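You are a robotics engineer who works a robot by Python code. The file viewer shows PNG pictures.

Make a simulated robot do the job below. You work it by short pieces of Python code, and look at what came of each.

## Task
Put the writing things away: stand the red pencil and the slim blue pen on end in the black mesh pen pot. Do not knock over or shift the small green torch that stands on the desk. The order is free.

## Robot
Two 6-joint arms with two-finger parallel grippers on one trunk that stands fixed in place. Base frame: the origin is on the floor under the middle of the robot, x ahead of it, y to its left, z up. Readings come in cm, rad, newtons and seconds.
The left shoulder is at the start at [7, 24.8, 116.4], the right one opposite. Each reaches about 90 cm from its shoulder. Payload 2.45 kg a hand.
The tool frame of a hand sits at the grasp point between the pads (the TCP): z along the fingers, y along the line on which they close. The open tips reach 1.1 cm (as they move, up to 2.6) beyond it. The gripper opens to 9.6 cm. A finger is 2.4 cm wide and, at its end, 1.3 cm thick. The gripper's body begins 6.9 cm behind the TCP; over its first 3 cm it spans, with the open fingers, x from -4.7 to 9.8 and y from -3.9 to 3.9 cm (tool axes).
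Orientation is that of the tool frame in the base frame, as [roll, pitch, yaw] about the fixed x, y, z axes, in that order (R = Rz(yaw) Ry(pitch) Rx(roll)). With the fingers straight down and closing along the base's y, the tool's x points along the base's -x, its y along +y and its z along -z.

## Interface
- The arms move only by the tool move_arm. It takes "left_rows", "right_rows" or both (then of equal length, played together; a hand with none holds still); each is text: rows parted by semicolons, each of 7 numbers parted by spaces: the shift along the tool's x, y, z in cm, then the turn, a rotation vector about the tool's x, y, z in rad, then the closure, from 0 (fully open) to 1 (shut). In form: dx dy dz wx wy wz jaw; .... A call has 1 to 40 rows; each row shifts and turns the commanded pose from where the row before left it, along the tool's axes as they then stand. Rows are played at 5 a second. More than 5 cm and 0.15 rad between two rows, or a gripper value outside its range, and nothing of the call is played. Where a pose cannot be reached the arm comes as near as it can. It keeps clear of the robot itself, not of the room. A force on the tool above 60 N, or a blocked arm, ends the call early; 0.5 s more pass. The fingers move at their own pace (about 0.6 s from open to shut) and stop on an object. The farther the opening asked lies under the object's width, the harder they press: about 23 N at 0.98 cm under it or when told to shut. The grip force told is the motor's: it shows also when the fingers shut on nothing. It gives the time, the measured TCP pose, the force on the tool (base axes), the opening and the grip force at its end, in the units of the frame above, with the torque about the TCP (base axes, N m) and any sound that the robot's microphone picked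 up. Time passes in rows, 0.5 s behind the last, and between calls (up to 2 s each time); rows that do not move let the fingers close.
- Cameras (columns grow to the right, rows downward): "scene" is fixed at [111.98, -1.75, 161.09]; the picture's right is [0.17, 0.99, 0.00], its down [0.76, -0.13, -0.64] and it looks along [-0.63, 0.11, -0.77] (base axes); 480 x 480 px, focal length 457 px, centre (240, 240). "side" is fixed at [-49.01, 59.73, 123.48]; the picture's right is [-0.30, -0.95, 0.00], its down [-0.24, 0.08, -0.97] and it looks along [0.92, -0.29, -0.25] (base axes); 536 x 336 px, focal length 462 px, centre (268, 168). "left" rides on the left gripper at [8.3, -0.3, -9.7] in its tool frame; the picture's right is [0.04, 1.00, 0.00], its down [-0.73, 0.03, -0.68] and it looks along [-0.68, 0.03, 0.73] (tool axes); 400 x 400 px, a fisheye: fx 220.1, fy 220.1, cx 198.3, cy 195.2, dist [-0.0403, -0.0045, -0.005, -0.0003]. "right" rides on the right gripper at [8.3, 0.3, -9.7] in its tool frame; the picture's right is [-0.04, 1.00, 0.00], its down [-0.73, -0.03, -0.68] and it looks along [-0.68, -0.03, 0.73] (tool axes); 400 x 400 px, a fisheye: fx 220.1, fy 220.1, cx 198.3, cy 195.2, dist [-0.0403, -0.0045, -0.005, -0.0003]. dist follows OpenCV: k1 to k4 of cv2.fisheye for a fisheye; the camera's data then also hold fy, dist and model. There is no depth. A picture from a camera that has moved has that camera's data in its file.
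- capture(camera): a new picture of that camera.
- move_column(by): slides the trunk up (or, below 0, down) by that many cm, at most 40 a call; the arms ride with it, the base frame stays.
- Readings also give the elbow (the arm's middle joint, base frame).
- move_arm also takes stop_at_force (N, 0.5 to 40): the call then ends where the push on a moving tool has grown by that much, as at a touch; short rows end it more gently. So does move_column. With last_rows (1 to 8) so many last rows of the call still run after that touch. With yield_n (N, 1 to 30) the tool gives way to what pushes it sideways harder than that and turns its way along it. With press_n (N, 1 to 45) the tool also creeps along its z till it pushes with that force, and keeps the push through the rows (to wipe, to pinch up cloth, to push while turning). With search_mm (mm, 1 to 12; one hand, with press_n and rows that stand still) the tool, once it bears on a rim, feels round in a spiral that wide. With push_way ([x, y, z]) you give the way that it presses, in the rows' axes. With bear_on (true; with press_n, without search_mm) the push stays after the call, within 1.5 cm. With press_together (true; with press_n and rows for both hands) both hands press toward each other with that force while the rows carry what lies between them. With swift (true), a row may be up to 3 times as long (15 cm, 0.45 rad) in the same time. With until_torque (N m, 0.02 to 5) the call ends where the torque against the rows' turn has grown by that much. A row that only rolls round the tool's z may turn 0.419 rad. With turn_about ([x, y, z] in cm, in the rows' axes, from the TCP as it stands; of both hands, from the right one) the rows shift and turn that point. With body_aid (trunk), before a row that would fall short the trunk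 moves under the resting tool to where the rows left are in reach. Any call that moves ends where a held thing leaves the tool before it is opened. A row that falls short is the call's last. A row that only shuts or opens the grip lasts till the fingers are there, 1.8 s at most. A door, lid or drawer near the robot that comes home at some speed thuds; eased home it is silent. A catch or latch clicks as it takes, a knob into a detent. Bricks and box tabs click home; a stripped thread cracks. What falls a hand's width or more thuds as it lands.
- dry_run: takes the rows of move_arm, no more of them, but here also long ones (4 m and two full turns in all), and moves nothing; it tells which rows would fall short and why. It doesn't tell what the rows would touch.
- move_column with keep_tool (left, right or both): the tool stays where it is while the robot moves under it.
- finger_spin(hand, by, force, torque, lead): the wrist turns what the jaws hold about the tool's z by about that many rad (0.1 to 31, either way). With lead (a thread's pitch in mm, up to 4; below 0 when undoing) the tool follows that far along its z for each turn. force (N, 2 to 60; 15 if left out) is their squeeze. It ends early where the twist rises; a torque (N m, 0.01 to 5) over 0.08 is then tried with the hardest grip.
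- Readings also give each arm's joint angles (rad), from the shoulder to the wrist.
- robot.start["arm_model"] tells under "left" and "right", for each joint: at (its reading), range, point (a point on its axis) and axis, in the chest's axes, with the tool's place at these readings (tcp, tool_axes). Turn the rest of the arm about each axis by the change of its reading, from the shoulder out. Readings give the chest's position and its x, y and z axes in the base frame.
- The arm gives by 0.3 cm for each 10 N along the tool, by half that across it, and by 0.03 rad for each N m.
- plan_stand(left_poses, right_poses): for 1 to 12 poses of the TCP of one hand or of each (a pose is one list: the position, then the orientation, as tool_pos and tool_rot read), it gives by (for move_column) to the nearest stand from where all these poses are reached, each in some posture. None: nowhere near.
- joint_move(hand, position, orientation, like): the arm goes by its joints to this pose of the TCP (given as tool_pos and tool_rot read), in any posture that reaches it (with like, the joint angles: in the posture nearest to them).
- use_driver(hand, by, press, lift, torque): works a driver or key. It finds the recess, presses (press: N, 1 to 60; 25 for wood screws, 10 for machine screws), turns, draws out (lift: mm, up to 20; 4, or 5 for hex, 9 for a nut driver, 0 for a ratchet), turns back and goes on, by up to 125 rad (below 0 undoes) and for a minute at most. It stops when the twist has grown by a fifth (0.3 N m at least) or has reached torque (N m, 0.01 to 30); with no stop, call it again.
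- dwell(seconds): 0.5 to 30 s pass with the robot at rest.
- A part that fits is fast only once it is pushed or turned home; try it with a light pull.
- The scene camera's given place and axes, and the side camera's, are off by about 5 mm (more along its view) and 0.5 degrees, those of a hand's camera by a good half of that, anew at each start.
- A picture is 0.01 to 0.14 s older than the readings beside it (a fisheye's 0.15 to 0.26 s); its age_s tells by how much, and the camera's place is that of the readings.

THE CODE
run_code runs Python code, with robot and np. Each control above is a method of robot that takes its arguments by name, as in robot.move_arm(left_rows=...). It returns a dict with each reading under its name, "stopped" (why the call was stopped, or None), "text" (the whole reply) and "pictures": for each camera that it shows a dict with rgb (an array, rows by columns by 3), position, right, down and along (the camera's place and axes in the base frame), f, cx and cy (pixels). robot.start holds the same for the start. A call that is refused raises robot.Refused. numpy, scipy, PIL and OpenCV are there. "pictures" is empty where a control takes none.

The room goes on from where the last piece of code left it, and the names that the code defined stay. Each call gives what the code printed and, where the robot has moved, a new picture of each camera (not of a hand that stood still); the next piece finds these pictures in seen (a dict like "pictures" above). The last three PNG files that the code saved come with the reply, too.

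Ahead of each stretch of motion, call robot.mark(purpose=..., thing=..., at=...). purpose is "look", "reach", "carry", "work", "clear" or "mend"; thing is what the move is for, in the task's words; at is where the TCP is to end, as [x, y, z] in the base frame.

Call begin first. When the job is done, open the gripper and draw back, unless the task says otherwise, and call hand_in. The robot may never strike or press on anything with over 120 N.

Request:
begin()

```text
The code runs in /workdir/runs/start0.
time: 0.0
left_tool_pos: [43.72, 47.54, 109.33]
left_tool_rot: [-3.14, -0.001, 3.14]
left_contact_force: [-0.4, 0.1, -0.5]
left_wrist_torque: [-0.03, 0.0, 0.02]
left_gripper_width: 9.61
left_gripper_force: 0.0
left_joint angles: [2.972, 0.852, 0.0, 1.915, -0.93, -1.18, 0.278]
left_elbow: [14.23, 53.2, 140.2]
right_tool_pos: [67.96, -24.72, 100.98]
right_tool_rot: [-3.138, -0.002, -3.141]
right_contact_force: [-0.7, 0.3, 0.2]
right_wrist_torque: [0.04, 0.02, -0.04]
right_gripper_width: 9.6
right_gripper_force: 0.0
right_joint angles: [2.189, 0.0, 0.0, 1.173, 0.0, -1.012, 0.0]
right_elbow: [39.66, -24.89, 135.62]
trunk travel left (down, up): [-64.9, 19.1]
chest position: [0.4, 0.06, 116.48]
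chest axes: [[1.0, 0.0, -0.0038], [0.0, 1.0, -0.0013], [0.0038, 0.0013, 1.0]]
at 0 s; pictures: scene, right, left, side
```

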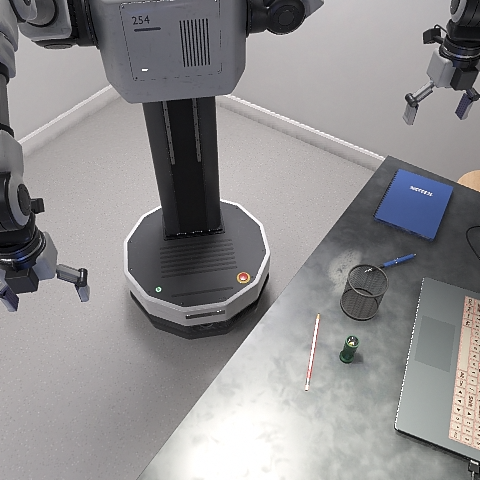

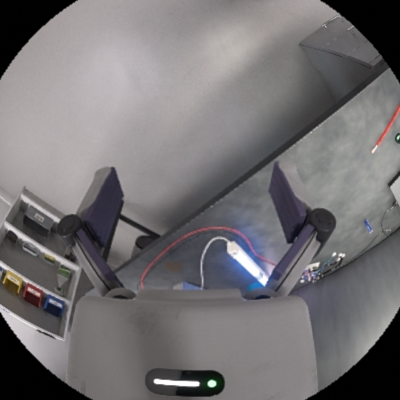

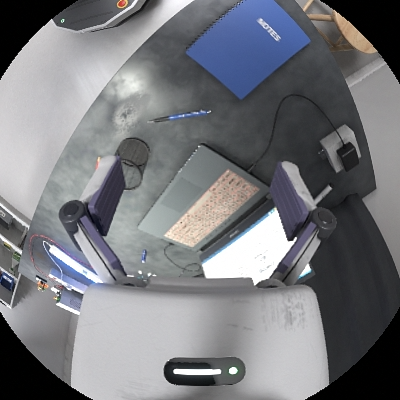

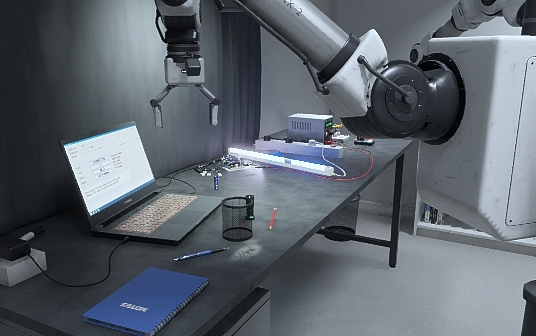

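```python
from PIL import Image
import cv2
S=robot.start
print(S.keys())
P=S['pictures']
for k,v in P.items():
    print(k,{a:(b if a!='rgb' else b.shape) for a,b in v.items()})
print(S['arm_model'])
def crop(p,box,sc,name):
    im=Image.fromarray(p['rgb']).crop(box)
    im=im.resize((im.width*sc,im.height*sc),Image.BICUBIC); im.save(name)
crop(P['scene'],(280,230,440,410),6,'a.png')
crop(P['side'],(160,170,300,280),7,'b.png')
crop(P['left'],(80,80,240,220),6,'c.png')
```

```text
dict_keys(['stopped', 'text', 'time', 'left_tool_pos', 'left_tool_rot', 'left_contact_force', 'left_wrist_torque', 'left_gripper_width', 'left_gripper_force', 'left_joint angles', 'left_elbow', 'right_tool_pos', 'right_tool_rot', 'right_contact_force', 'right_wrist_torque', 'right_gripper_width', 'right_gripper_force', 'right_joint angles', 'right_elbow', 'trunk travel left (down, up)', 'chest position', 'chest axes', 'pictures', 'arm_model'])
scene {'position': array([111.98,  -1.75, 161.09]), 'right': array([0.1681, 0.9858, 0.    ]), 'down': array([ 0.7589, -0.1294, -0.6382]), 'along': array([-0.6291,  0.1073, -0.7699]), 'f': 457.1, 'cx': 240.0, 'cy': 240.0, 'age_s': 0.033, 'rgb': (480, 480, 3)}
right {'position': array([ 59.51, -24.44, 110.77]), 'right': array([ 4.110e-02,  9.992e-01, -8.000e-04]), 'down': array([ 0.734 , -0.0296,  0.6784]), 'along': array([ 0.6778, -0.0285, -0.7347]), 'f': 220.1, 'cx': 198.3, 'cy': 195.2, 'fy': 220.1, 'dist': array([-0.0403, -0.0045, -0.005 , -0.0003]), 'model': 'fisheye', 'age_s': 0.192, 'rgb': (400, 400, 3)}
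left {'position': array([ 35.43,  47.24, 119.05]), 'right': array([-0.0407,  0.9992, -0.0014]), 'down': array([0.7341, 0.0309, 0.6783]), 'along': array([ 0.6778,  0.0265, -0.7348]), 'f': 220.1, 'cx': 198.3, 'cy': 195.2, 'fy': 220.1, 'dist': array([-0.0403, -0.0045, -0.005 , -0.0003]), 'model': 'fisheye', 'age_s': 0.182, 'rgb': (400, 400, 3)}
side {'position': array([-49.01,  59.73, 123.48]), 'right': array([-0.2979, -0.9546,  0.    ]), 'down': array([-0.2419,  0.0755, -0.9674]), 'along': array([ 0.9235, -0.2882, -0.2534]), 'f': 461.6, 'cx': 268.0, 'cy': 168.0, 'age_s': 0.038, 'rgb': (336, 536, 3)}
{'left': {'at': [2.97212, 0.85137, 0.0, 1.91498, -0.92974, -1.18037, 0.27768], 'range': [[-1.15192, 2.96706], [-0.40143, 2.56563], [0.0, 0.0], [0.03491, 2.51327], [-2.86234, 2.86234], [-2.00713, 2.00713], [-3.00197, 3.00197]], 'point': [[6.56, 17.44, 0.07], [6.56, 24.67, 0.08], [7.79, 33.14, 7.42], [13.7, 52.91, 24.03], [23.93, 52.58, 22.02], [42.8, 47.21, 14.09], [42.84, 47.22, 8.59]], 'axis': [[0.0, -1.0, -0.0013], [-0.9863, -0.0002, 0.165], [0.0, 0.0, 0.0], [-0.1241, 0.6599, -0.741], [-0.8917, 0.2534, 0.375], [-0.2746, -0.9616, -0.0033], [-0.0067, -0.0016, 1.0]], 'slides': [False, False, False, False, False, False, False], 'tcp': [42.94, 47.25, -6.57], 'tool_axes': [[-1.0, 0.0004, -0.0067], [0.0004, 1.0, 0.0016], [0.0067, 0.0016, -1.0]]}, 'right': {'at': [2.18864, 0.0007, 0.0, 1.17286, -0.00017, -1.01316, -0.00052], 'range': [[-1.15192, 2.96706], [-0.40143, 2.56563], [0.0, 0.0], [0.03491, 2.51327], [-2.86234, 2.86234], [-2.00713, 2.00713], [-3.00197, 3.00197]], 'point': [[6.56, -17.74, 0.03], [6.56, -24.97, 0.02], [15.73, -24.99, 6.58], [38.92, -25.03, 19.38], [49.02, -25.03, 16.8], [67.05, -25.02, 5.72], [67.09, -25.01, 0.22]], 'axis': [[0.0, -1.0, -0.0013], [0.5823, 0.0011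, -0.813], [0.0, 0.0, 0.0], [0.0006, 1.0, 0.0017], [0.8518, 0.0004, -0.5238], [-0.0005, -1.0, -0.0016], [0.0064, 0.0016, -1.0]], 'slides': [False, False, False, False, False, False, False], 'tcp': [67.18, -24.99, -14.94], 'tool_axes': [[-1.0, 0.0, -0.0064], [0.0, 1.0, 0.0016], [0.0064, 0.0016, -1.0]]}}
at 0 s; pictures: a.png, b.png, c.png
```

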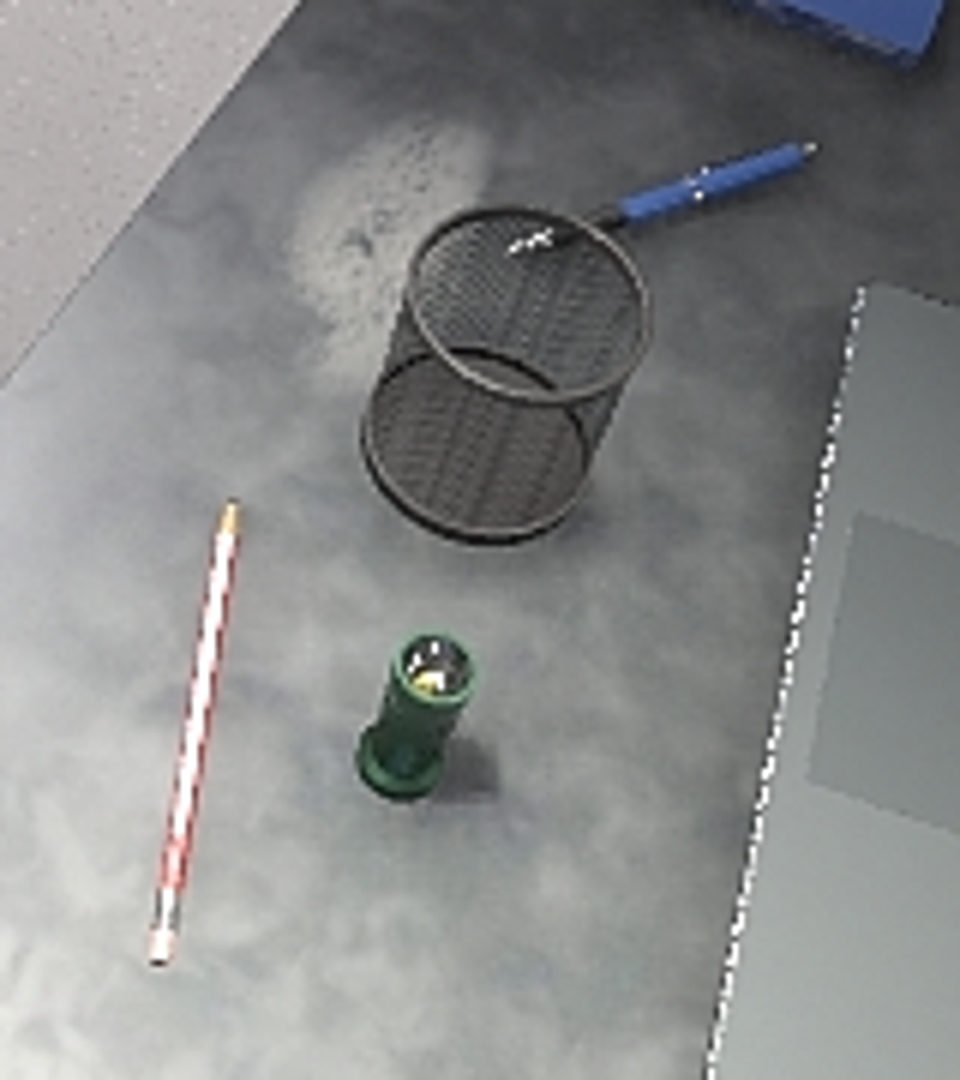

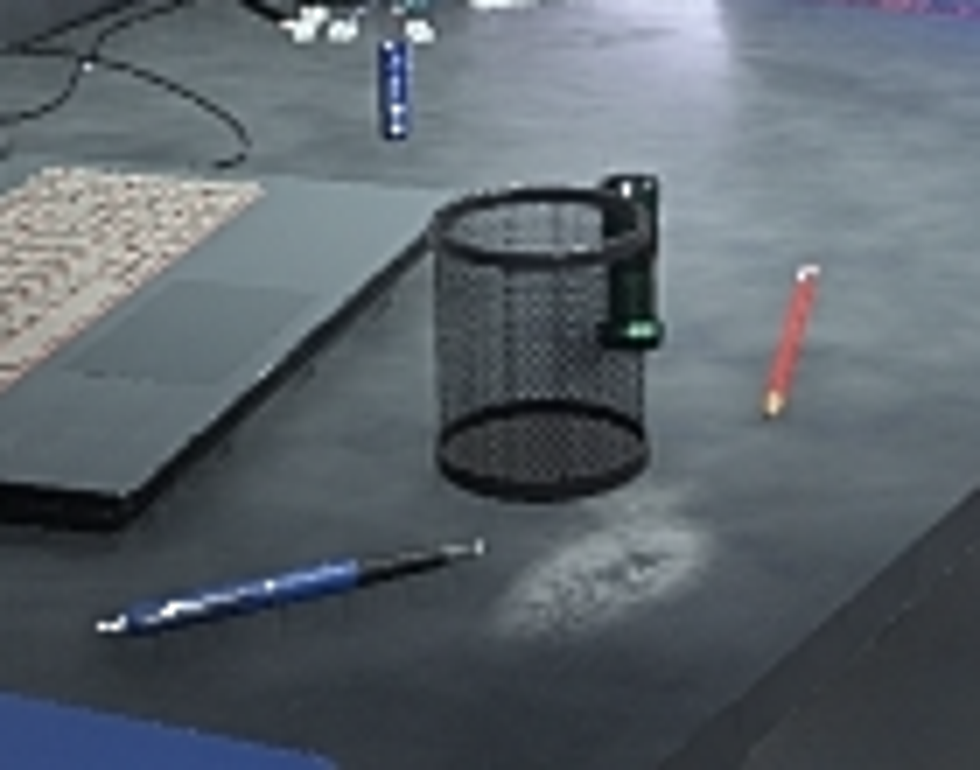

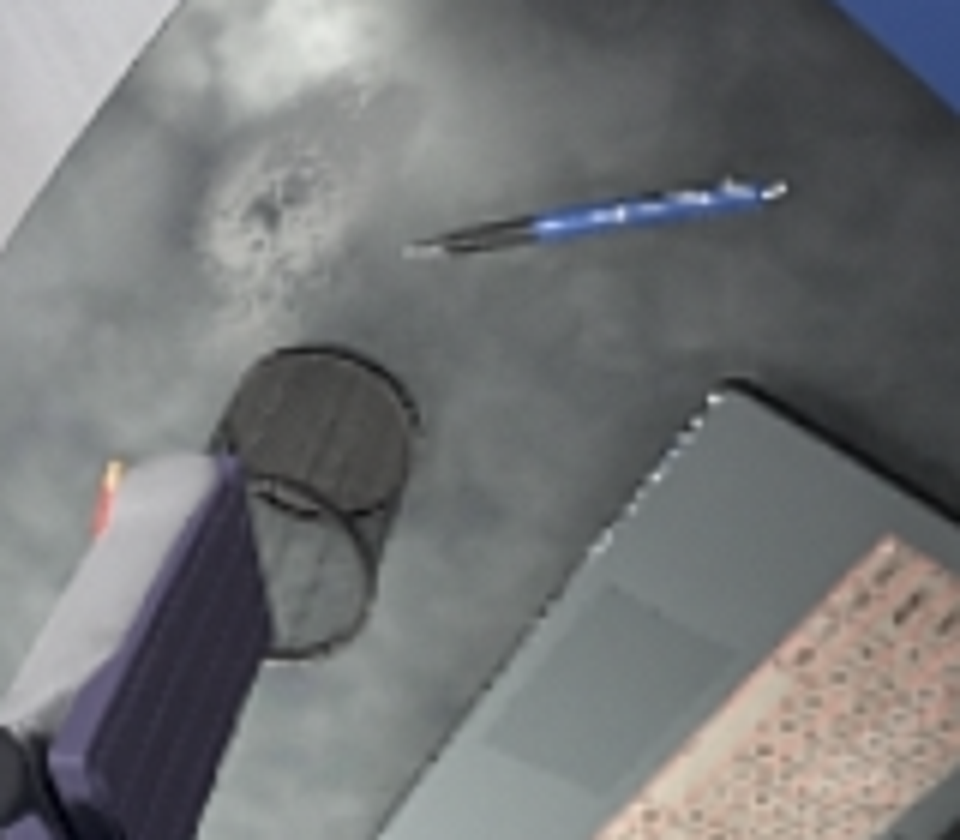

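```python
from scipy.spatial.transform import Rotation as Rot
np.set_printoptions(precision=3,suppress=True)
def ray(p,u,v):
    if p.get('model')=='fisheye':
        K=np.array([[p['f'],0,p['cx']],[0,p['fy'],p['cy']],[0,0,1]])
        x=(u-p['cx'])/p['f']; y=(v-p['cy'])/p['fy']
        td=np.hypot(x,y); t=td; k=p['dist']
        for i in range(30):
            t=td/(1+k[0]*t**2+k[1]*t**4+k[2]*t**6+k[3]*t**8)
        d=np.array([x/td*np.sin(t),y/td*np.sin(t),np.cos(t)])
    else:
        d=np.array([(u-p['cx'])/p['f'],(v-p['cy'])/p['f'],1])
    w=d[0]*np.array(p['right'])+d[1]*np.array(p['down'])+d[2]*np.array(p['along'])
    return np.array(p['position'],float),w/np.linalg.norm(w)
def proj(p,X):
    d=np.array(X,float)-p['position']
    x,y,z=d@p['right'],d@p['down'],d@p['along']
    if p.get('model')=='fisheye':
        r=np.hypot(x,y); t=np.arctan2(r,z); k=p['dist']
        td=t*(1+k[0]*t**2+k[1]*t**4+k[2]*t**6+k[3]*t**8)
        return np.array([p['cx']+p['f']*td*x/r,p['cy']+p['fy']*td*y/r])
    return np.array([p['cx']+p['f']*x/z,p['cy']+p['f']*y/z])
def tri(*rs):
    A=np.zeros((3,3));b=np.zeros(3)
    for o,d in rs:
        M=np.eye(3)-np.outer(d,d);A+=M;b+=M@o
    X=np.linalg.solve(A,b)
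    return X,[round(float(np.linalg.norm(np.cross(X-o,d))),2) for o,d in rs]
def onz(r,z):
    o,d=r; return o+d*(z-o[2])/d[2]
sc=lambda u,v: ray(P['scene'],280+u/6,230+v/6)
si=lambda u,v: ray(P['side'],160+u/7,170+v/7)
le=lambda u,v: ray(P['left'],80+u/6,80+v/6)
print('pen tip',tri(sc(508,252),si(485,546),le(405,252)))
print('pen top',tri(sc(816,148),si(97,627),le(787,187)))
print('pen blk/blue',tri(sc(622,212),si(358,573),le(535,228)))
print('pencil tip',tri(sc(233,497),si(770,418),le(116,460)))
print('pencil eraser',tri(sc(160,962),si(809,268)))
print('pot top',tri(sc(529,304),si(541,226)))
print('pot bot',tri(sc(477,444),si(541,450),le(320,430)))
print('torch top',tri(sc(434,668),si(630,182)))
print('torch bot',tri(sc(400,762),si(632,338)))
print('laptop corner',tri(sc(866,285),si(125,495),le(722,385)))
crop(P['right'],(340,90,400,170),10,'a.png')
```

```text
pen tip (array([55.373, 37.07 , 74.694]), [0.37, 0.33, 0.58])
pen top (array([52.589, 50.951, 74.733]), [0.35, 0.45, 0.64])
pen blk/blue (array([54.374, 41.951, 74.8  ]), [0.42, 0.24, 0.55])
pencil tip (array([64.243, 23.504, 74.728]), [0.3, 0.29, 0.57])
pencil eraser (array([80.681, 16.707, 74.65 ]), [0.06, 0.06])
pot top (array([63.882, 33.024, 83.806]), [0.02, 0.02])
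pot bot (array([63.371, 32.974, 74.612]), [0.43, 0.42, 0.74])
torch top (array([75.274, 26.397, 81.323]), [0.06, 0.06])
torch bot (array([75.235, 26.478, 74.424]), [0.02, 0.02])
laptop corner (array([60.134, 49.082, 76.178]), [0.37, 0.41, 0.69])
at 0 s; pictures: a.png
```

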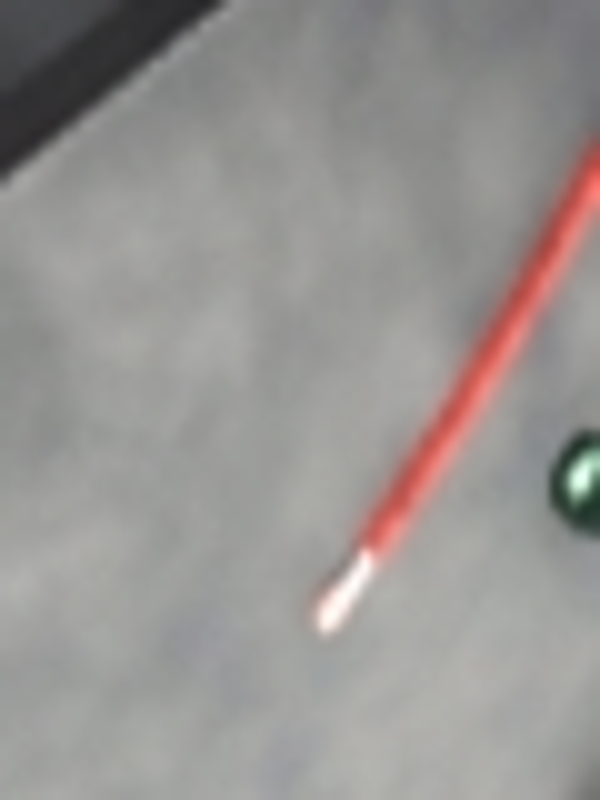

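```python
crop(P['left'],(40,130,360,320),4,'a.png')
crop(P['scene'],(390,0,480,135),7,'b.png')
crop(P['scene'],(0,160,110,320),6,'c.png')
AM=S['arm_model']['left']
def fk(q,chest=None,axes=None,full=False):
    chest=np.array(S['chest position']) if chest is None else np.array(chest)
    A=np.array(S['chest axes']).T if axes is None else np.array(axes).T
    R=np.eye(3);t=np.zeros(3);pts=[]
    for i in range(7):
        ax=np.array(AM['axis'][i]);p=np.array(AM['point'][i])
        pts.append(chest+A@(R@p+t))
        if np.linalg.norm(ax)<.5: continue
        Ri=Rot.from_rotvec(ax/np.linalg.norm(ax)*(q[i]-AM['at'][i])).as_matrix()
        t=R@(p-Ri@p)+t; R=R@Ri
    X=chest+A@(R@np.array(AM['tcp'])+t); Rt=A@R@np.array(AM['tool_axes']).T
    return (X,Rt,pts) if full else (X,Rt)
print(fk(S['left_joint angles']))
```

```text
(array([ 43.32 ,  47.303, 109.667]), array([[-1.   ,  0.   ,  0.003],
       [ 0.   ,  1.   , -0.   ],
       [-0.003, -0.   , -1.   ]]))
at 0 s; pictures: a.png, b.png, c.png
```

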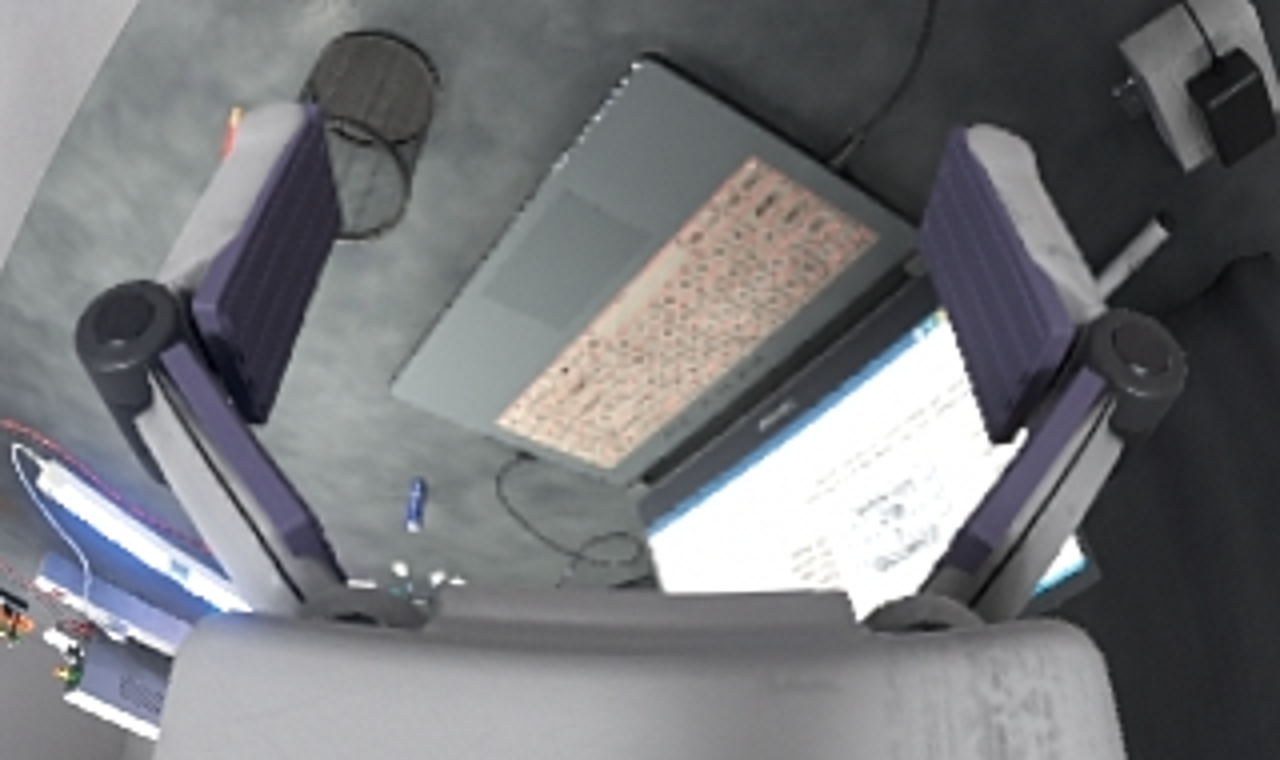

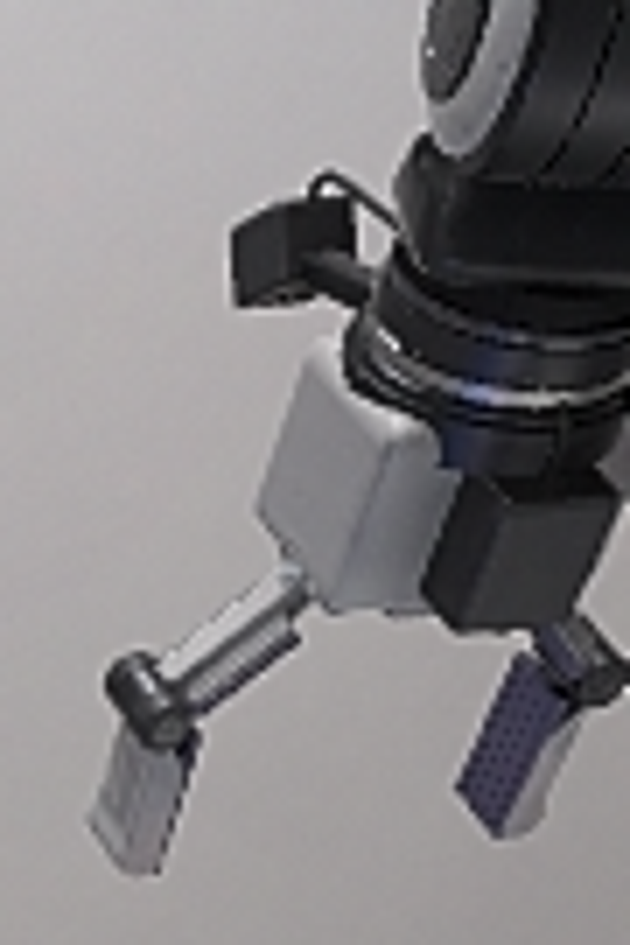

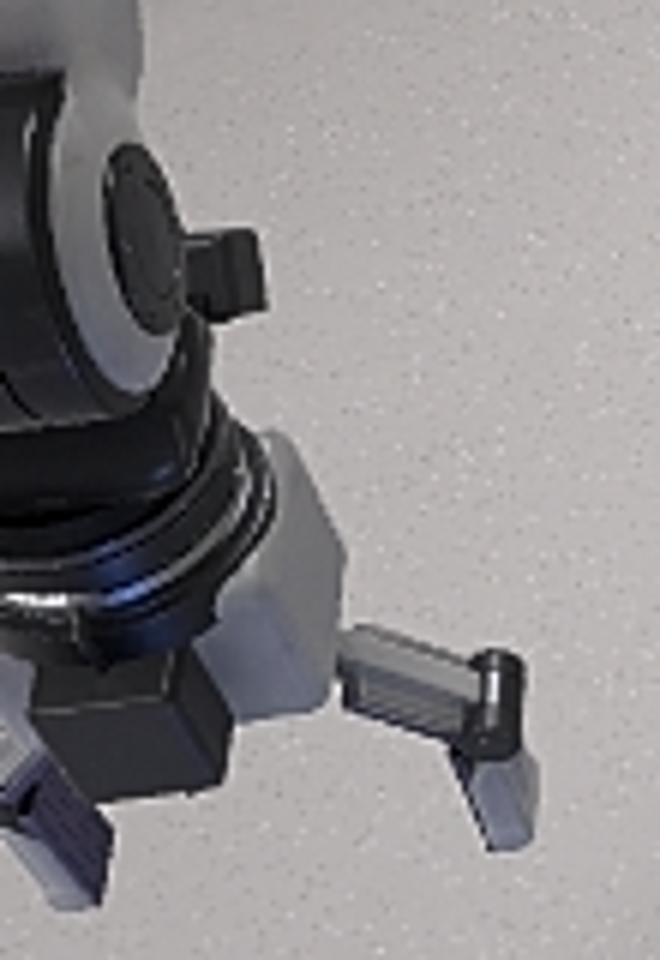

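```python
from scipy.optimize import least_squares
def pose(r,h='left'): return np.array(r[h+'_tool_pos'],float),Rot.from_euler('xyz',r[h+'_tool_rot']).as_matrix()
p0,R0=pose(S)
def tool_on_y(p,u,v,y,pp,RR):
    o,d=ray(p,u,v);o=RR.T@(o-pp);d=RR.T@d
    return o+d*(y-o[1])/d[1]
for u,v,y in [(320,106,-4.8),(343,218,-4.8),(215,318,-4.8),(266,422,-4.8),(951,130,4.8),(917,238,4.8),(1052,345,4.8),(993,441,4.8)]:
    print(tool_on_y(P['left'],40+u/4-.5,130+v/4-.5,y,p0,R0))
for u,v in [(408,290),(650,315),(510,209),(550,401)]:
    print('rim',onz(sc(u,v),83.8))
print(onz(si(430,232),83.8),onz(si(652,226),83.8))
Z=np.array([0,0,1.])
def Rgrasp(e,a):
    e=np.array([e[0],e[1],0.]);e/=np.linalg.norm(e);a=np.radians(a)
    z=np.sin(a)*e-np.cos(a)*Z; x=np.cos(a)*e+np.sin(a)*Z
    return np.c_[x,np.cross(z,x),z]
def Rplace(phi,b):  # fingers b deg below level, toward azimuth phi, camera below
    h=np.array([np.cos(np.radians(phi)),np.sin(np.radians(phi)),0]);b=np.radians(b)
    z=np.cos(b)*h-np.sin(b)*Z; x=-np.cos(b)*Z-np.sin(b)*h
    return np.c_[x,np.cross(z,x),z]
idx=[0,1,3,4,5,6]
rng=np.array(AM['range'])
def ik(p,R,q0,chest=None):
    def f(x):
        q=np.zeros(7);q[idx]=x
        X,Rt=fk(q,chest)
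        return np.r_[X-p,20*Rot.from_matrix(Rt@R.T).as_rotvec()]
    lo,hi=rng[idx,0],rng[idx,1]
    s=least_squares(f,np.clip(np.array(q0)[idx],lo+1e-3,hi-1e-3),bounds=(lo,hi))
    q=np.zeros(7);q[idx]=s.x
    return q,round(float(np.linalg.norm(s.fun)),2)
pen_tip=np.array([55.4,37.1,74.7]);pen_top=np.array([52.6,50.95,74.7])
pc_tip=np.array([64.25,23.5,74.7]);pc_er=np.array([80.7,16.7,74.7])
e1=(pen_tip-pen_top)/np.linalg.norm(pen_tip-pen_top);e2=(pc_er-pc_tip)/np.linalg.norm(pc_er-pc_tip)
q=S['left_joint angles']
for a in (20,30):
    R=Rgrasp(e1,a);print('pen',a,ik(pen_top+3*e1-2.2*R[:,2],R,q))
    R=Rgrasp(e2,a);print('pencil',a,ik(pc_tip+5.5*e2-2.2*R[:,2],R,[2,0,0,1,0,-1,2.5]))
    for phi in (0,20,45,70,90):
        R=Rplace(phi,a+10);qq,er=ik(np.array([63.6,33,86])-2.2*R[:,2],R,[1.8,0,0,1,0,-.5,0]);print('place',a,phi,qq,er,fk(qq,full=True)[2][3])
```

```text
[ 1.362 -4.8    1.065]
[-0.862 -4.8    1.075]
[ 1.482 -4.8   -3.472]
[-0.652 -4.8   -3.325]
[1.382 4.8   0.984]
[-0.843  4.8    1.01 ]
[ 1.494  4.8   -3.533]
[-0.538  4.8   -3.416]
rim [62.632 29.166 83.8  ]
rim [65.005 36.946 83.8  ]
rim [59.923 33.779 83.8  ]
rim [67.72  32.394 83.8  ]
[64.447 37.146 83.8  ] [62.632 29.003 83.8  ]
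pen 20 (array([ 1.87 ,  0.7  ,  0.   ,  1.33 ,  0.202, -0.641,  0.935]), 0.0)
pencil 20 (array([ 1.796, -0.007,  0.   ,  1.289,  0.629, -0.223,  2.161]), 0.0)
place 20 0 [ 1.995  0.311  0.     2.014 -0.207  1.053 -0.152] 0.0 [ 40.85   36.225 128.397]
place 20 20 [ 1.981  0.055  0.     2.004  0.307  1.077 -0.015] 0.0 [ 42.616  26.784 128.609]
place 20 45 [ 1.964 -0.177  0.     1.831  0.999  0.92  -0.081] 0.0 [ 42.315  18.11  127.831]
place 20 70 [ 1.896 -0.246  0.     1.514  1.708  0.973 -0.442] 0.0 [ 42.494  15.574 125.199]
place 20 90 [ 1.781 -0.221  0.     1.166  2.081  1.23  -0.647] 0.0 [ 43.471  16.502 121.131]
pen 30 (array([ 1.794,  0.737,  0.   ,  1.215,  0.417, -0.832,  0.735]), 0.0)
pencil 30 (array([ 1.804,  0.023,  0.   ,  1.42 ,  2.039, -0.222,  0.726]), 0.0)
place 30 0 [ 2.077  0.302  0.     1.988 -0.153  0.774 -0.173] 0.0 [ 39.842  35.905 131.201]
place 30 20 [ 2.062  0.081  0.     1.979  0.33   0.807 -0.082] 0.0 [ 41.454  27.776 131.438]
place 30 45 [ 2.036 -0.126  0.     1.826  1.042  0.709 -0.195] 0.0 [ 41.668  19.994 130.469]
place 30 70 [ 1.967 -0.199  0.     1.546  1.802  0.809 -0.561] 0.0 [ 42.143  17.297 127.863]
place 30 90 [ 1.866 -0.184  0.     1.246  2.182  1.071 -0.716] 0.0 [ 43.21   17.839 124.286]
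at 0 s; pictures: none, as the robot has not moved
```

```python
from scipy.spatial.transform import Slerp
def ease(n,ramp=0.25):
    t=(np.arange(n)+.5)/n
    v=np.minimum(1,np.minimum(t,1-t)/ramp); v=np.sin(v*np.pi/2)
    return np.cumsum(v)/v.sum()
def bez(C,s):
    C=[np.array(c,float) for c in C]
    while len(C)>1: C=[a+(b-a)*s for a,b in zip(C[:-1],C[1:])]
    return C[0]
def slerp(Ra,Rb,s):
    return Ra@Rot.from_rotvec(Rot.from_matrix(Ra.T@Rb).as_rotvec()*s).as_matrix()
def rows(p,R,traj):
    out=[]
    for pp,RR,j in traj:
        d=R.T@(pp-p);w=Rot.from_matrix(R.T@RR).as_rotvec()
        out.append(' '.join('%.4f'%x for x in np.r_[d,w,j]));p,R=pp,RR
    return '; '.join(out)
def stats(p,R,traj):
    a=np.array([[float(x) for x in r.split()] for r in rows(p,R,traj).split(';')])
    return len(a),np.linalg.norm(a[:,:3],axis=1).max().round(2),np.linalg.norm(a[:,3:6],axis=1).max().round(3)
def joints(traj,q,chest=None,show=True):
    for pp,RR,j in traj:
        q,er=ik(pp,RR,q,chest)
        if show: print(pp,q,er)
    return q
A1=20
Rg1=Rgrasp(e1,A1)
g1=pen_top+2.9*e1-2.3*Rg1[:,2]
pre1=g1+np.array([0,0,5.5])
n=18
tr=[(bez([p0,pre1+[0,0,12],pre1],s),slerp(R0,Rg1,s),0.68*s) for s in ease(n)]
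print(stats(p0,R0,tr));q=joints(tr,S['left_joint angles'])
print(robot.dry_run(left_rows=rows(p0,R0,tr))['text'])
pot=np.array([63.8,33.05,83.8])
Rp=Rplace(95,A1+10);pl=np.array([63.8,34.5,86])-2.3*Rp[:,2]
Rg2=Rgrasp(e2,18);g2=pc_tip+6*e2-2.3*Rg2[:,2]
tr2=[(pre1,Rg1,.68),(g1,Rg1,1),(g1+[0,0,15],Rg1,1),(pl+[0,0,13],Rp,1),(pl,Rp,1),(pl-6*Rp[:,2]+[0,0,5],Rp,.7),(g2+[0,0,15],Rg2,.7),(g2,Rg2,.7),(g2+[0,0,15],Rg2,1),(pl+[0,0,14],Rp,1)]
print(robot.dry_run(left_rows=rows(p0,R0,tr2))['text'])
joints(tr2,q);
```

```text
(18, np.float64(2.2), np.float64(0.122))
[ 43.938  47.571 108.978] [ 2.937  0.844  0.     1.892 -0.917 -1.163  0.276] 0.0
[ 44.549  47.659 107.97 ] [ 2.895  0.837  0.     1.872 -0.9   -1.139  0.315] 0.0
[ 45.446  47.788 106.438] [ 2.834  0.826  0.     1.84  -0.87  -1.104  0.372] 0.0
[ 46.477  47.937 104.581] [ 2.761  0.814  0.     1.8   -0.829 -1.063  0.439] 0.0
[ 47.491  48.083 102.631] [ 2.686  0.802  0.     1.758 -0.779 -1.022  0.505] 0.0
[ 48.42   48.217 100.708] [ 2.615  0.791  0.     1.716 -0.724 -0.985  0.568] 0.0
[49.263 48.338 98.813] [ 2.547  0.782  0.     1.674 -0.665 -0.95   0.628] 0.0
[50.021 48.447 96.944] [ 2.482  0.774  0.     1.634 -0.603 -0.918  0.685] 0.0
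[50.694 48.544 95.103] [ 2.419  0.767  0.     1.597 -0.538 -0.888  0.741] 0.0
[51.281 48.628 93.29 ] [ 2.36   0.762  0.     1.561 -0.471 -0.859  0.795] 0.0
[51.783 48.701 91.503] [ 2.303  0.758  0.     1.529 -0.403 -0.831  0.847] 0.0
[52.2   48.761 89.744] [ 2.249  0.755  0.     1.5   -0.333 -0.803  0.899] 0.0
[52.531 48.808 88.012] [ 2.198  0.754  0.     1.474 -0.262 -0.775  0.95 ] 0.0
[52.777 48.844 86.308] [ 2.149  0.753  0.     1.452 -0.189 -0.746  0.999] 0.0
[52.93  48.866 84.731] [ 2.105  0.753  0.     1.435 -0.12  -0.718  1.044] 0.0
[52.999 48.876 83.463] [ 2.071  0.753  0.     1.424 -0.061 -0.694  1.078] 0.0
[53.017 48.878 82.644] [ 2.049  0.753  0.     1.419 -0.022 -0.679  1.1  ] 0.0
[53.019 48.879 82.361] [ 2.041  0.753  0.     1.417 -0.009 -0.673  1.107] 0.0
every row is in reach
every row is in reach
[53.019 48.879 82.361] [ 2.041  0.753  0.     1.417 -0.009 -0.673  1.107] 0.0
[53.019 48.879 76.861] [ 1.872  0.703  0.     1.329  0.197 -0.644  0.938] 0.0
[53.019 48.879 91.861] [ 2.309  0.811  0.     1.501 -0.269 -0.804  1.352] 0.0
[ 63.974  32.516 100.15 ] [ 2.032 -0.199  0.     1.234 -0.948 -1.328  2.334] 0.0
[63.974 32.516 87.15 ] [ 1.744 -0.182  0.     1.067 -1.017 -1.3    2.457] 0.0
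[64.426 27.339 95.15 ] [ 1.898 -0.283  0.     1.097 -0.891 -1.381  2.367] 0.0
[69.138 21.479 91.887] [ 2.114 -0.018  0.     1.41   0.301 -0.427  2.509] 0.0
[69.138 21.479 76.887] [ 1.785 -0.016  0.     1.235  0.436 -0.281  2.362] 0.0
[69.138 21.479 91.887] [ 2.114 -0.018  0.     1.41   0.301 -0.427  2.509] 0.0
[ 63.974  32.516 101.15 ] [ 2.051 -0.199  0.     1.24  -0.943 -1.333  2.32 ] 0.0
at 0 s; pictures: scene, side
```

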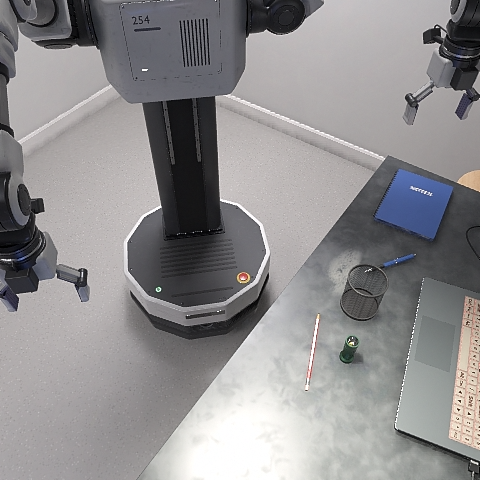

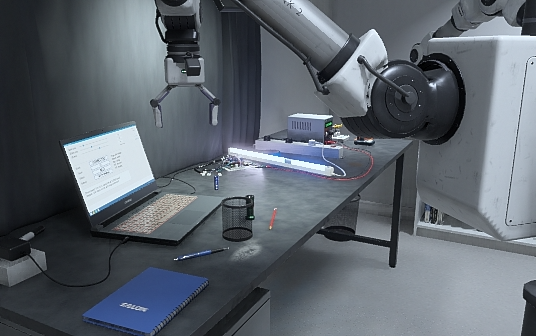

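```python
pre1=g1+np.array([0,0,4.5])
tr=[(bez([p0,pre1+[0,0,12],pre1],s),slerp(R0,Rg1,s),0.68*s) for s in ease(16)]
print(stats(p0,R0,tr))
robot.mark(purpose='reach',thing='slim blue pen',at=g1.round(1).tolist())
r=robot.move_arm(left_rows=rows(p0,R0,tr));print(r['text'])
P1=r['pictures'];r1=r
print(pre1,Rot.from_matrix(Rg1).as_euler('xyz'))
if 'left' in P1: crop(P1['left'],(80,0,320,280),4,'a.png')
```

```text
(16, np.float64(2.58), np.float64(0.137))
time: 4.2
left_tool_pos: [52.99, 48.91, 81.56]
left_tool_rot: [3.142, -0.349, -1.372]
left_contact_force: [0.7, -0.3, -0.2]
left_wrist_torque: [0.0, -0.01, -0.01]
left_gripper_width: 3.17
left_gripper_force: 0.1
left_joint angles: [2.044, 0.759, 0.0, 1.44, -0.016, -0.648, 1.105]
left_elbow: [32.42, 50.5, 126.34]
right_tool_pos: [67.95, -24.7, 100.97]
right_tool_rot: [-3.138, -0.002, -3.141]
right_contact_force: [0.6, 0.7, 0.5]
right_wrist_torque: [0.0, 0.0, 0.03]
right_gripper_width: 9.6
right_gripper_force: 0.1
right_joint angles: [2.19, 0.0, 0.0, 1.175, 0.0, -1.012, 0.0]
right_elbow: [39.63, -24.59, 135.76]
left joints allow a turn about the tool's z of: [4.014, -1.92]
trunk travel left (down, up): [-64.9, 19.1]
chest position: [0.57, 0.1, 116.44]
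chest axes: [[1.0, 0.0, -0.0044], [0.0, 1.0, -0.0014], [0.0044, 0.0014, 1.0]]
[53.019 48.879 81.361] [ 3.142 -0.349 -1.371]
at 4 s; pictures: scene, left, side
```

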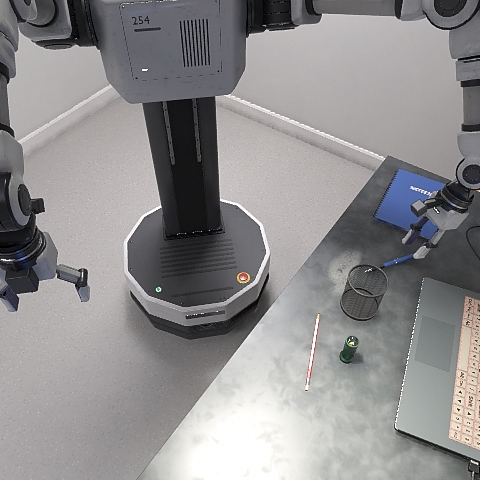

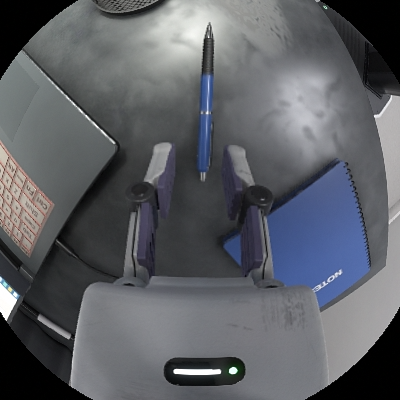

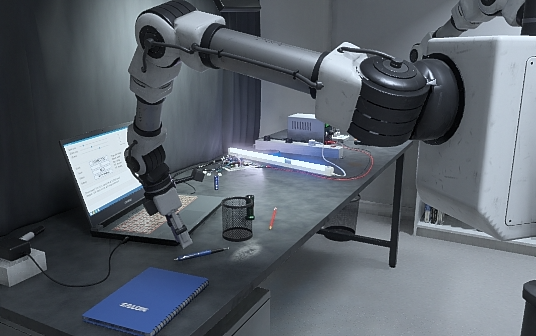

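```python
P1=dict(seen)
crop(P1['left'],(140,10,270,230),5,'a.png')
print({a:b for a,b in P1['left'].items() if a!='rgb'})
crop(P1['side'],(140,170,280,280),7,'b.png')
```

```text
{'position': array([54.11, 44.44, 93.5 ]), 'right': array([-0.972, -0.233,  0.015]), 'down': array([-0.209,  0.898,  0.388]), 'along': array([-0.103,  0.374, -0.922]), 'f': 220.1, 'cx': 198.3, 'cy': 195.2, 'fy': 220.1, 'dist': array([-0.04 , -0.004, -0.005, -0.   ]), 'model': 'fisheye', 'age_s': 0.183}
at 4 s; pictures: a.png, b.png
```

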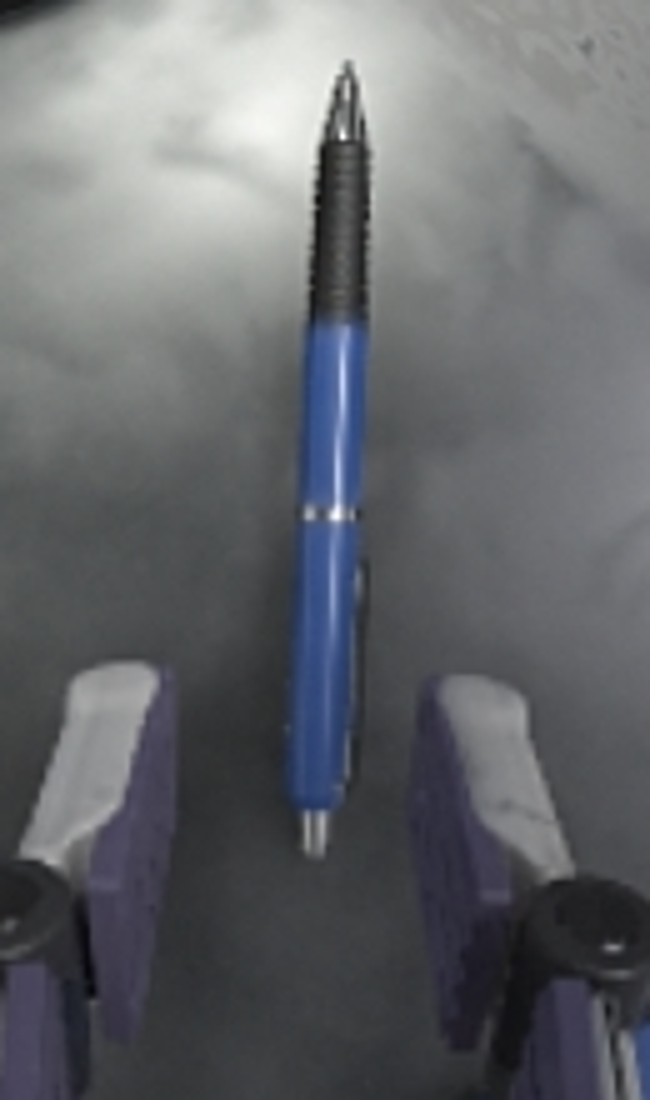

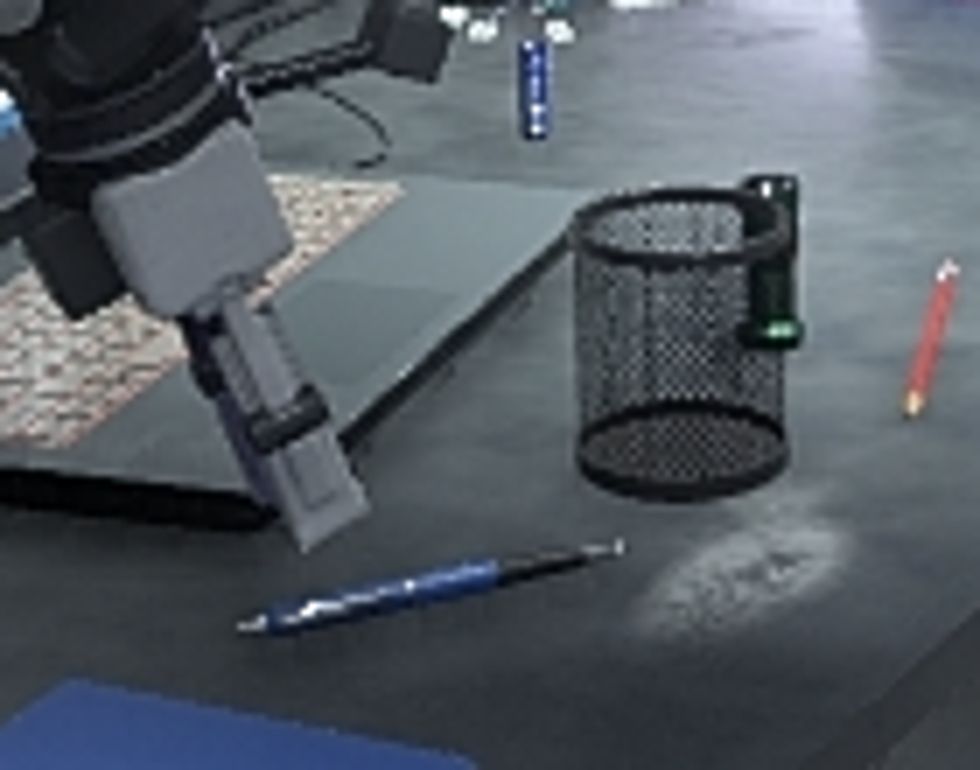

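```python
p1,R1=pose(r1)
def adj(p,d):
    B=np.c_[p['right'],p['down'],p['along']]
    B2=B@Rot.from_rotvec(d[3:]).as_matrix()
    q=dict(p);q['position']=p['position']+B@d[:3];q['right'],q['down'],q['along']=B2.T
    return q
obs=[] # cam,pic,uv,point(name or func)
def O(cam,pic,x0,y0,s,lst):
    for k,(u,v) in lst: obs.append((cam,pic,np.array([x0+u/s,y0+v/s]),k))
O('scene',P['scene'],280,230,6,[('pen_tip',(508,252)),('pen_top',(816,148)),('pen_bb',(622,212)),('pen_ring',(699,186)),('pc_tip',(233,497)),('pc_er',(160,962)),('pot_top',(529,304)),('t_top',(434,668)),('t_bot',(400,762))])
O('side',P['side'],160,170,7,[('pen_tip',(485,546)),('pen_top',(97,627)),('pen_bb',(358,573)),('pen_ring',(270,591)),('pc_tip',(770,418)),('pc_er',(809,268)),('pot_top',(541,226)),('t_top',(630,182)),('t_bot',(632,338))])
O('left',P['left'],80,80,6,[('pen_tip',(403,252)),('pen_top',(787,187)),('pen_bb',(535,228)),('pen_ring',(622,213)),('pc_tip',(116,458))])
O('left',P1['left'],140,10,5,[('pen_tip',(349,61)),('pen_top',(314,855)),('pen_bb',(338,328)),('pen_ring',(331,515))])
T=lambda pp,RR,x,y,zk: (lambda V: pp+RR@np.array([x*V['w'][0],y,V['w'][zk[0]]-zk[1]*V['L'][0]]))
O('left',P['left'],40,130,4,[(T(p0,R0,1,-4.8,(1,0)),(320,106)),(T(p0,R0,-1,-4.8,(1,0)),(343,218)),(T(p0,R0,1,-4.8,(1,1)),(215,318)),(T(p0,R0,-1,-4.8,(1,1)),(266,422)),
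 (T(p0,R0,1,4.8,(1,0)),(951,130)),(T(p0,R0,-1,4.8,(1,0)),(917,238)),(T(p0,R0,1,4.8,(1,1)),(1052,345)),(T(p0,R0,-1,4.8,(1,1)),(993,441))])
O('left',P1['left'],140,10,5,[(T(p1,R1,1,-1.585,(2,0)),(177,668)),(T(p1,R1,1,1.585,(2,0)),(421,677)),(T(p1,R1,1,-1.585,(2,1)),(121,888)),(T(p1,R1,1,1.585,(2,1)),(478,900)),(T(p1,R1,-1,-1.585,(2,1)),(135,1042)),(T(p1,R1,-1,1.585,(2,1)),(448,1050))])
V0={'pen_tip':pen_tip,'pen_top':pen_top,'pen_bb':[54.4,42,74.8],'pen_ring':[54,45,74.8],'pc_tip':pc_tip,'pc_er':pc_er,'pot_top':pot,'t_top':[75,26,81],'t_bot':[75,26,74],'w':[1.15,1.1,2.6],'L':[4.5],'scene':np.zeros(6),'side':np.zeros(6),'left':np.zeros(6)}
def BA():
    ks=list(V0);sz=[len(V0[k]) for k in ks];of=np.r_[0,np.cumsum(sz)]
    un=lambda x:{k:x[of[i]:of[i+1]] for i,k in enumerate(ks)}
    def f(x):
        V=un(x);res=[]
        for cam,pic,uv,k in obs:
            X=V[k] if isinstance(k,str) else k(V)
            res+=list((proj(adj(pic,V[cam]),X)-uv)/0.6)
        for c,s in (('scene',1),('side',1),('left',.6)):
            res+=list(V[c][:3]/(0.5*s))+list(V[c][3:]/(0.0087*s))
        res+=[(V['w'][0]-1.15)/.07,(V['w'][1]-1.07)/.07,(V['w'][2]-2.53)/.1]
        return np.array(res)
    s=least_squares(f,np.concatenate([np.array(V0[k],float) for k in ks]),loss='soft_l1')
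    sd=un(np.sqrt(np.diag(np.linalg.pinv(s.jac.T@s.jac))));V=un(s.x)
    for k in ks: print(k,V[k],sd[k])
    print('rms',np.sqrt(np.mean(s.fun**2)),np.abs(s.fun).max())
    return V
V=BA()
print([R1.T@(V[k]-p1) for k in('pen_tip','pen_top')])
```

```text
pen_tip [54.814 36.817 75.348] [0.066 0.119 0.236]
pen_top [52.038 50.573 75.419] [0.057 0.081 0.261]
pen_bb [53.811 41.792 75.424] [0.054 0.081 0.259]
pen_ring [53.173 44.895 75.547] [0.051 0.058 0.266]
pc_tip [63.686 23.424 75.221] [0.171 0.157 0.271]
pc_er [79.882 16.442 75.162] [0.236 0.204 0.352]
pot_top [63.008 32.739 84.254] [0.184 0.153 0.269]
t_top [74.444 26.104 81.779] [0.198 0.176 0.306]
t_bot [74.389 26.206 74.941] [0.2   0.183 0.32 ]
w [1.088 1.026 2.786] [0.017 0.086 0.095]
L [4.355] [0.05]
scene [-0.024 -0.154  0.081  0.007 -0.005 -0.004] [0.442 0.497 0.489 0.005 0.004 0.006]
side [ 0.08   0.015  0.005  0.002  0.003 -0.003] [0.443 0.45  0.473 0.004 0.004 0.007]
left [-0.129  0.205  0.351  0.003  0.003 -0.002] [0.042 0.075 0.085 0.003 0.003 0.003]
rms 1.391134981814814 7.362542620536535
[array([ 9.354,  0.604, 10.014]), array([-3.808,  0.607,  5.149])]
at 4 s; pictures: none, as the robot has not moved
```

```python
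e1=V['pen_tip']-V['pen_top'];e1[2]=0;e1/=np.linalg.norm(e1)
Rg1=Rgrasp(e1,20)
g1=V['pen_top']+2.3*e1+0.04*Rg1[:,1];g1[2]=77.75
a=g1+[0,0,0.7]
tr=[(bez([p1,a+[0,0,1.2],a],s),slerp(R1,Rg1,s),0.70) for s in np.linspace(0,1,8)[1:]]
tr+=[(a-Z*0.11*i,Rg1,0.70) for i in range(1,14)]
r=robot.move_arm(left_rows=rows(p1,R1,tr),stop_at_force=2.5);print(r['text']);print(g1)
crop(r['pictures']['left'],(140,10,270,230),4,'a.png')
crop(r['pictures']['side'],(140,170,280,280),7,'b.png')
```

```text
time: 7.7
left_tool_pos: [52.48, 48.23, 77.89]
left_tool_rot: [-3.141, -0.35, -1.365]
left_contact_force: [-0.6, 0.3, 2.2]
left_wrist_torque: [0.03, -0.03, -0.01]
left_gripper_width: 2.83
left_gripper_force: 0.1
left_joint angles: [1.943, 0.73, 0.0, 1.421, 0.119, -0.595, 0.997]
left_elbow: [34.25, 49.66, 123.95]
right_tool_pos: [67.95, -24.7, 100.96]
right_tool_rot: [-3.138, -0.002, -3.141]
right_contact_force: [-0.2, 0.7, -0.9]
right_wrist_torque: [0.01, 0.05, -0.02]
right_gripper_width: 9.6
right_gripper_force: 0.0
right_joint angles: [2.19, 0.0, 0.0, 1.175, 0.0, -1.012, 0.0]
right_elbow: [39.63, -24.59, 135.76]
left joints allow a turn about the tool's z of: [4.014, -1.92]
trunk travel left (down, up): [-64.9, 19.1]
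chest position: [0.56, 0.08, 116.44]
chest axes: [[1.0, 0.0, -0.0043], [0.0, 1.0, -0.0012], [0.0043, 0.0012, 1.0]]
stopped in row 15 (left hand): the force on the tool changed by as much as was asked; the commanded pose now lies on the row's line, as far along as the tool got
[52.454 48.31  77.75 ]
Traceback (most recent call last):
  File "code9", line 9, in <module>
    crop(r['pictures']['left'],(140,10,270,230),4,'a.png')
         ~~~~~~~~~~~~~^^^^^^^^
KeyError: 'left'
at 8 s; pictures: scene, left, side
```

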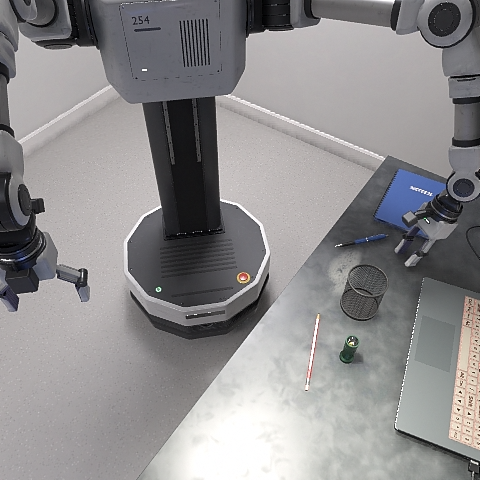

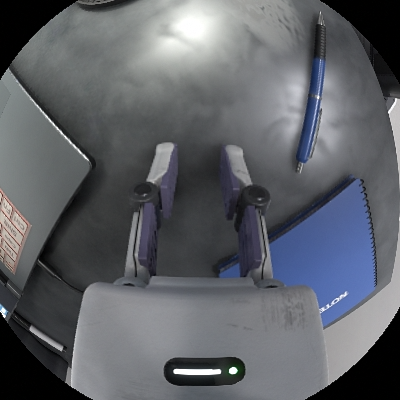

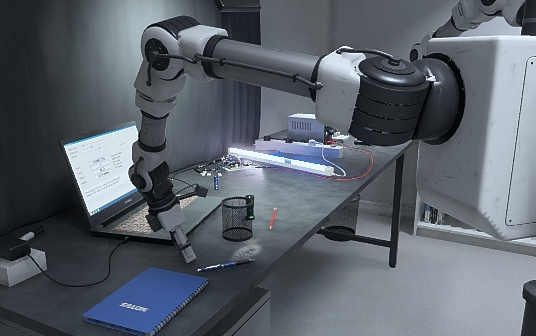

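```python
r2=r;p2,R2=pose(r2);P2=dict(seen)
c=robot.capture(camera='left');print(c['text'])
L2=c['pictures']['left']
crop(P2['left'],(270,0,360,190),5,'a.png')
crop(L2,(270,0,360,190),5,'b.png')
crop(P2['scene'],(320,210,440,300),8,'c.png')
```

```text
taken
at 8 s; pictures: a.png, b.png, c.png
```

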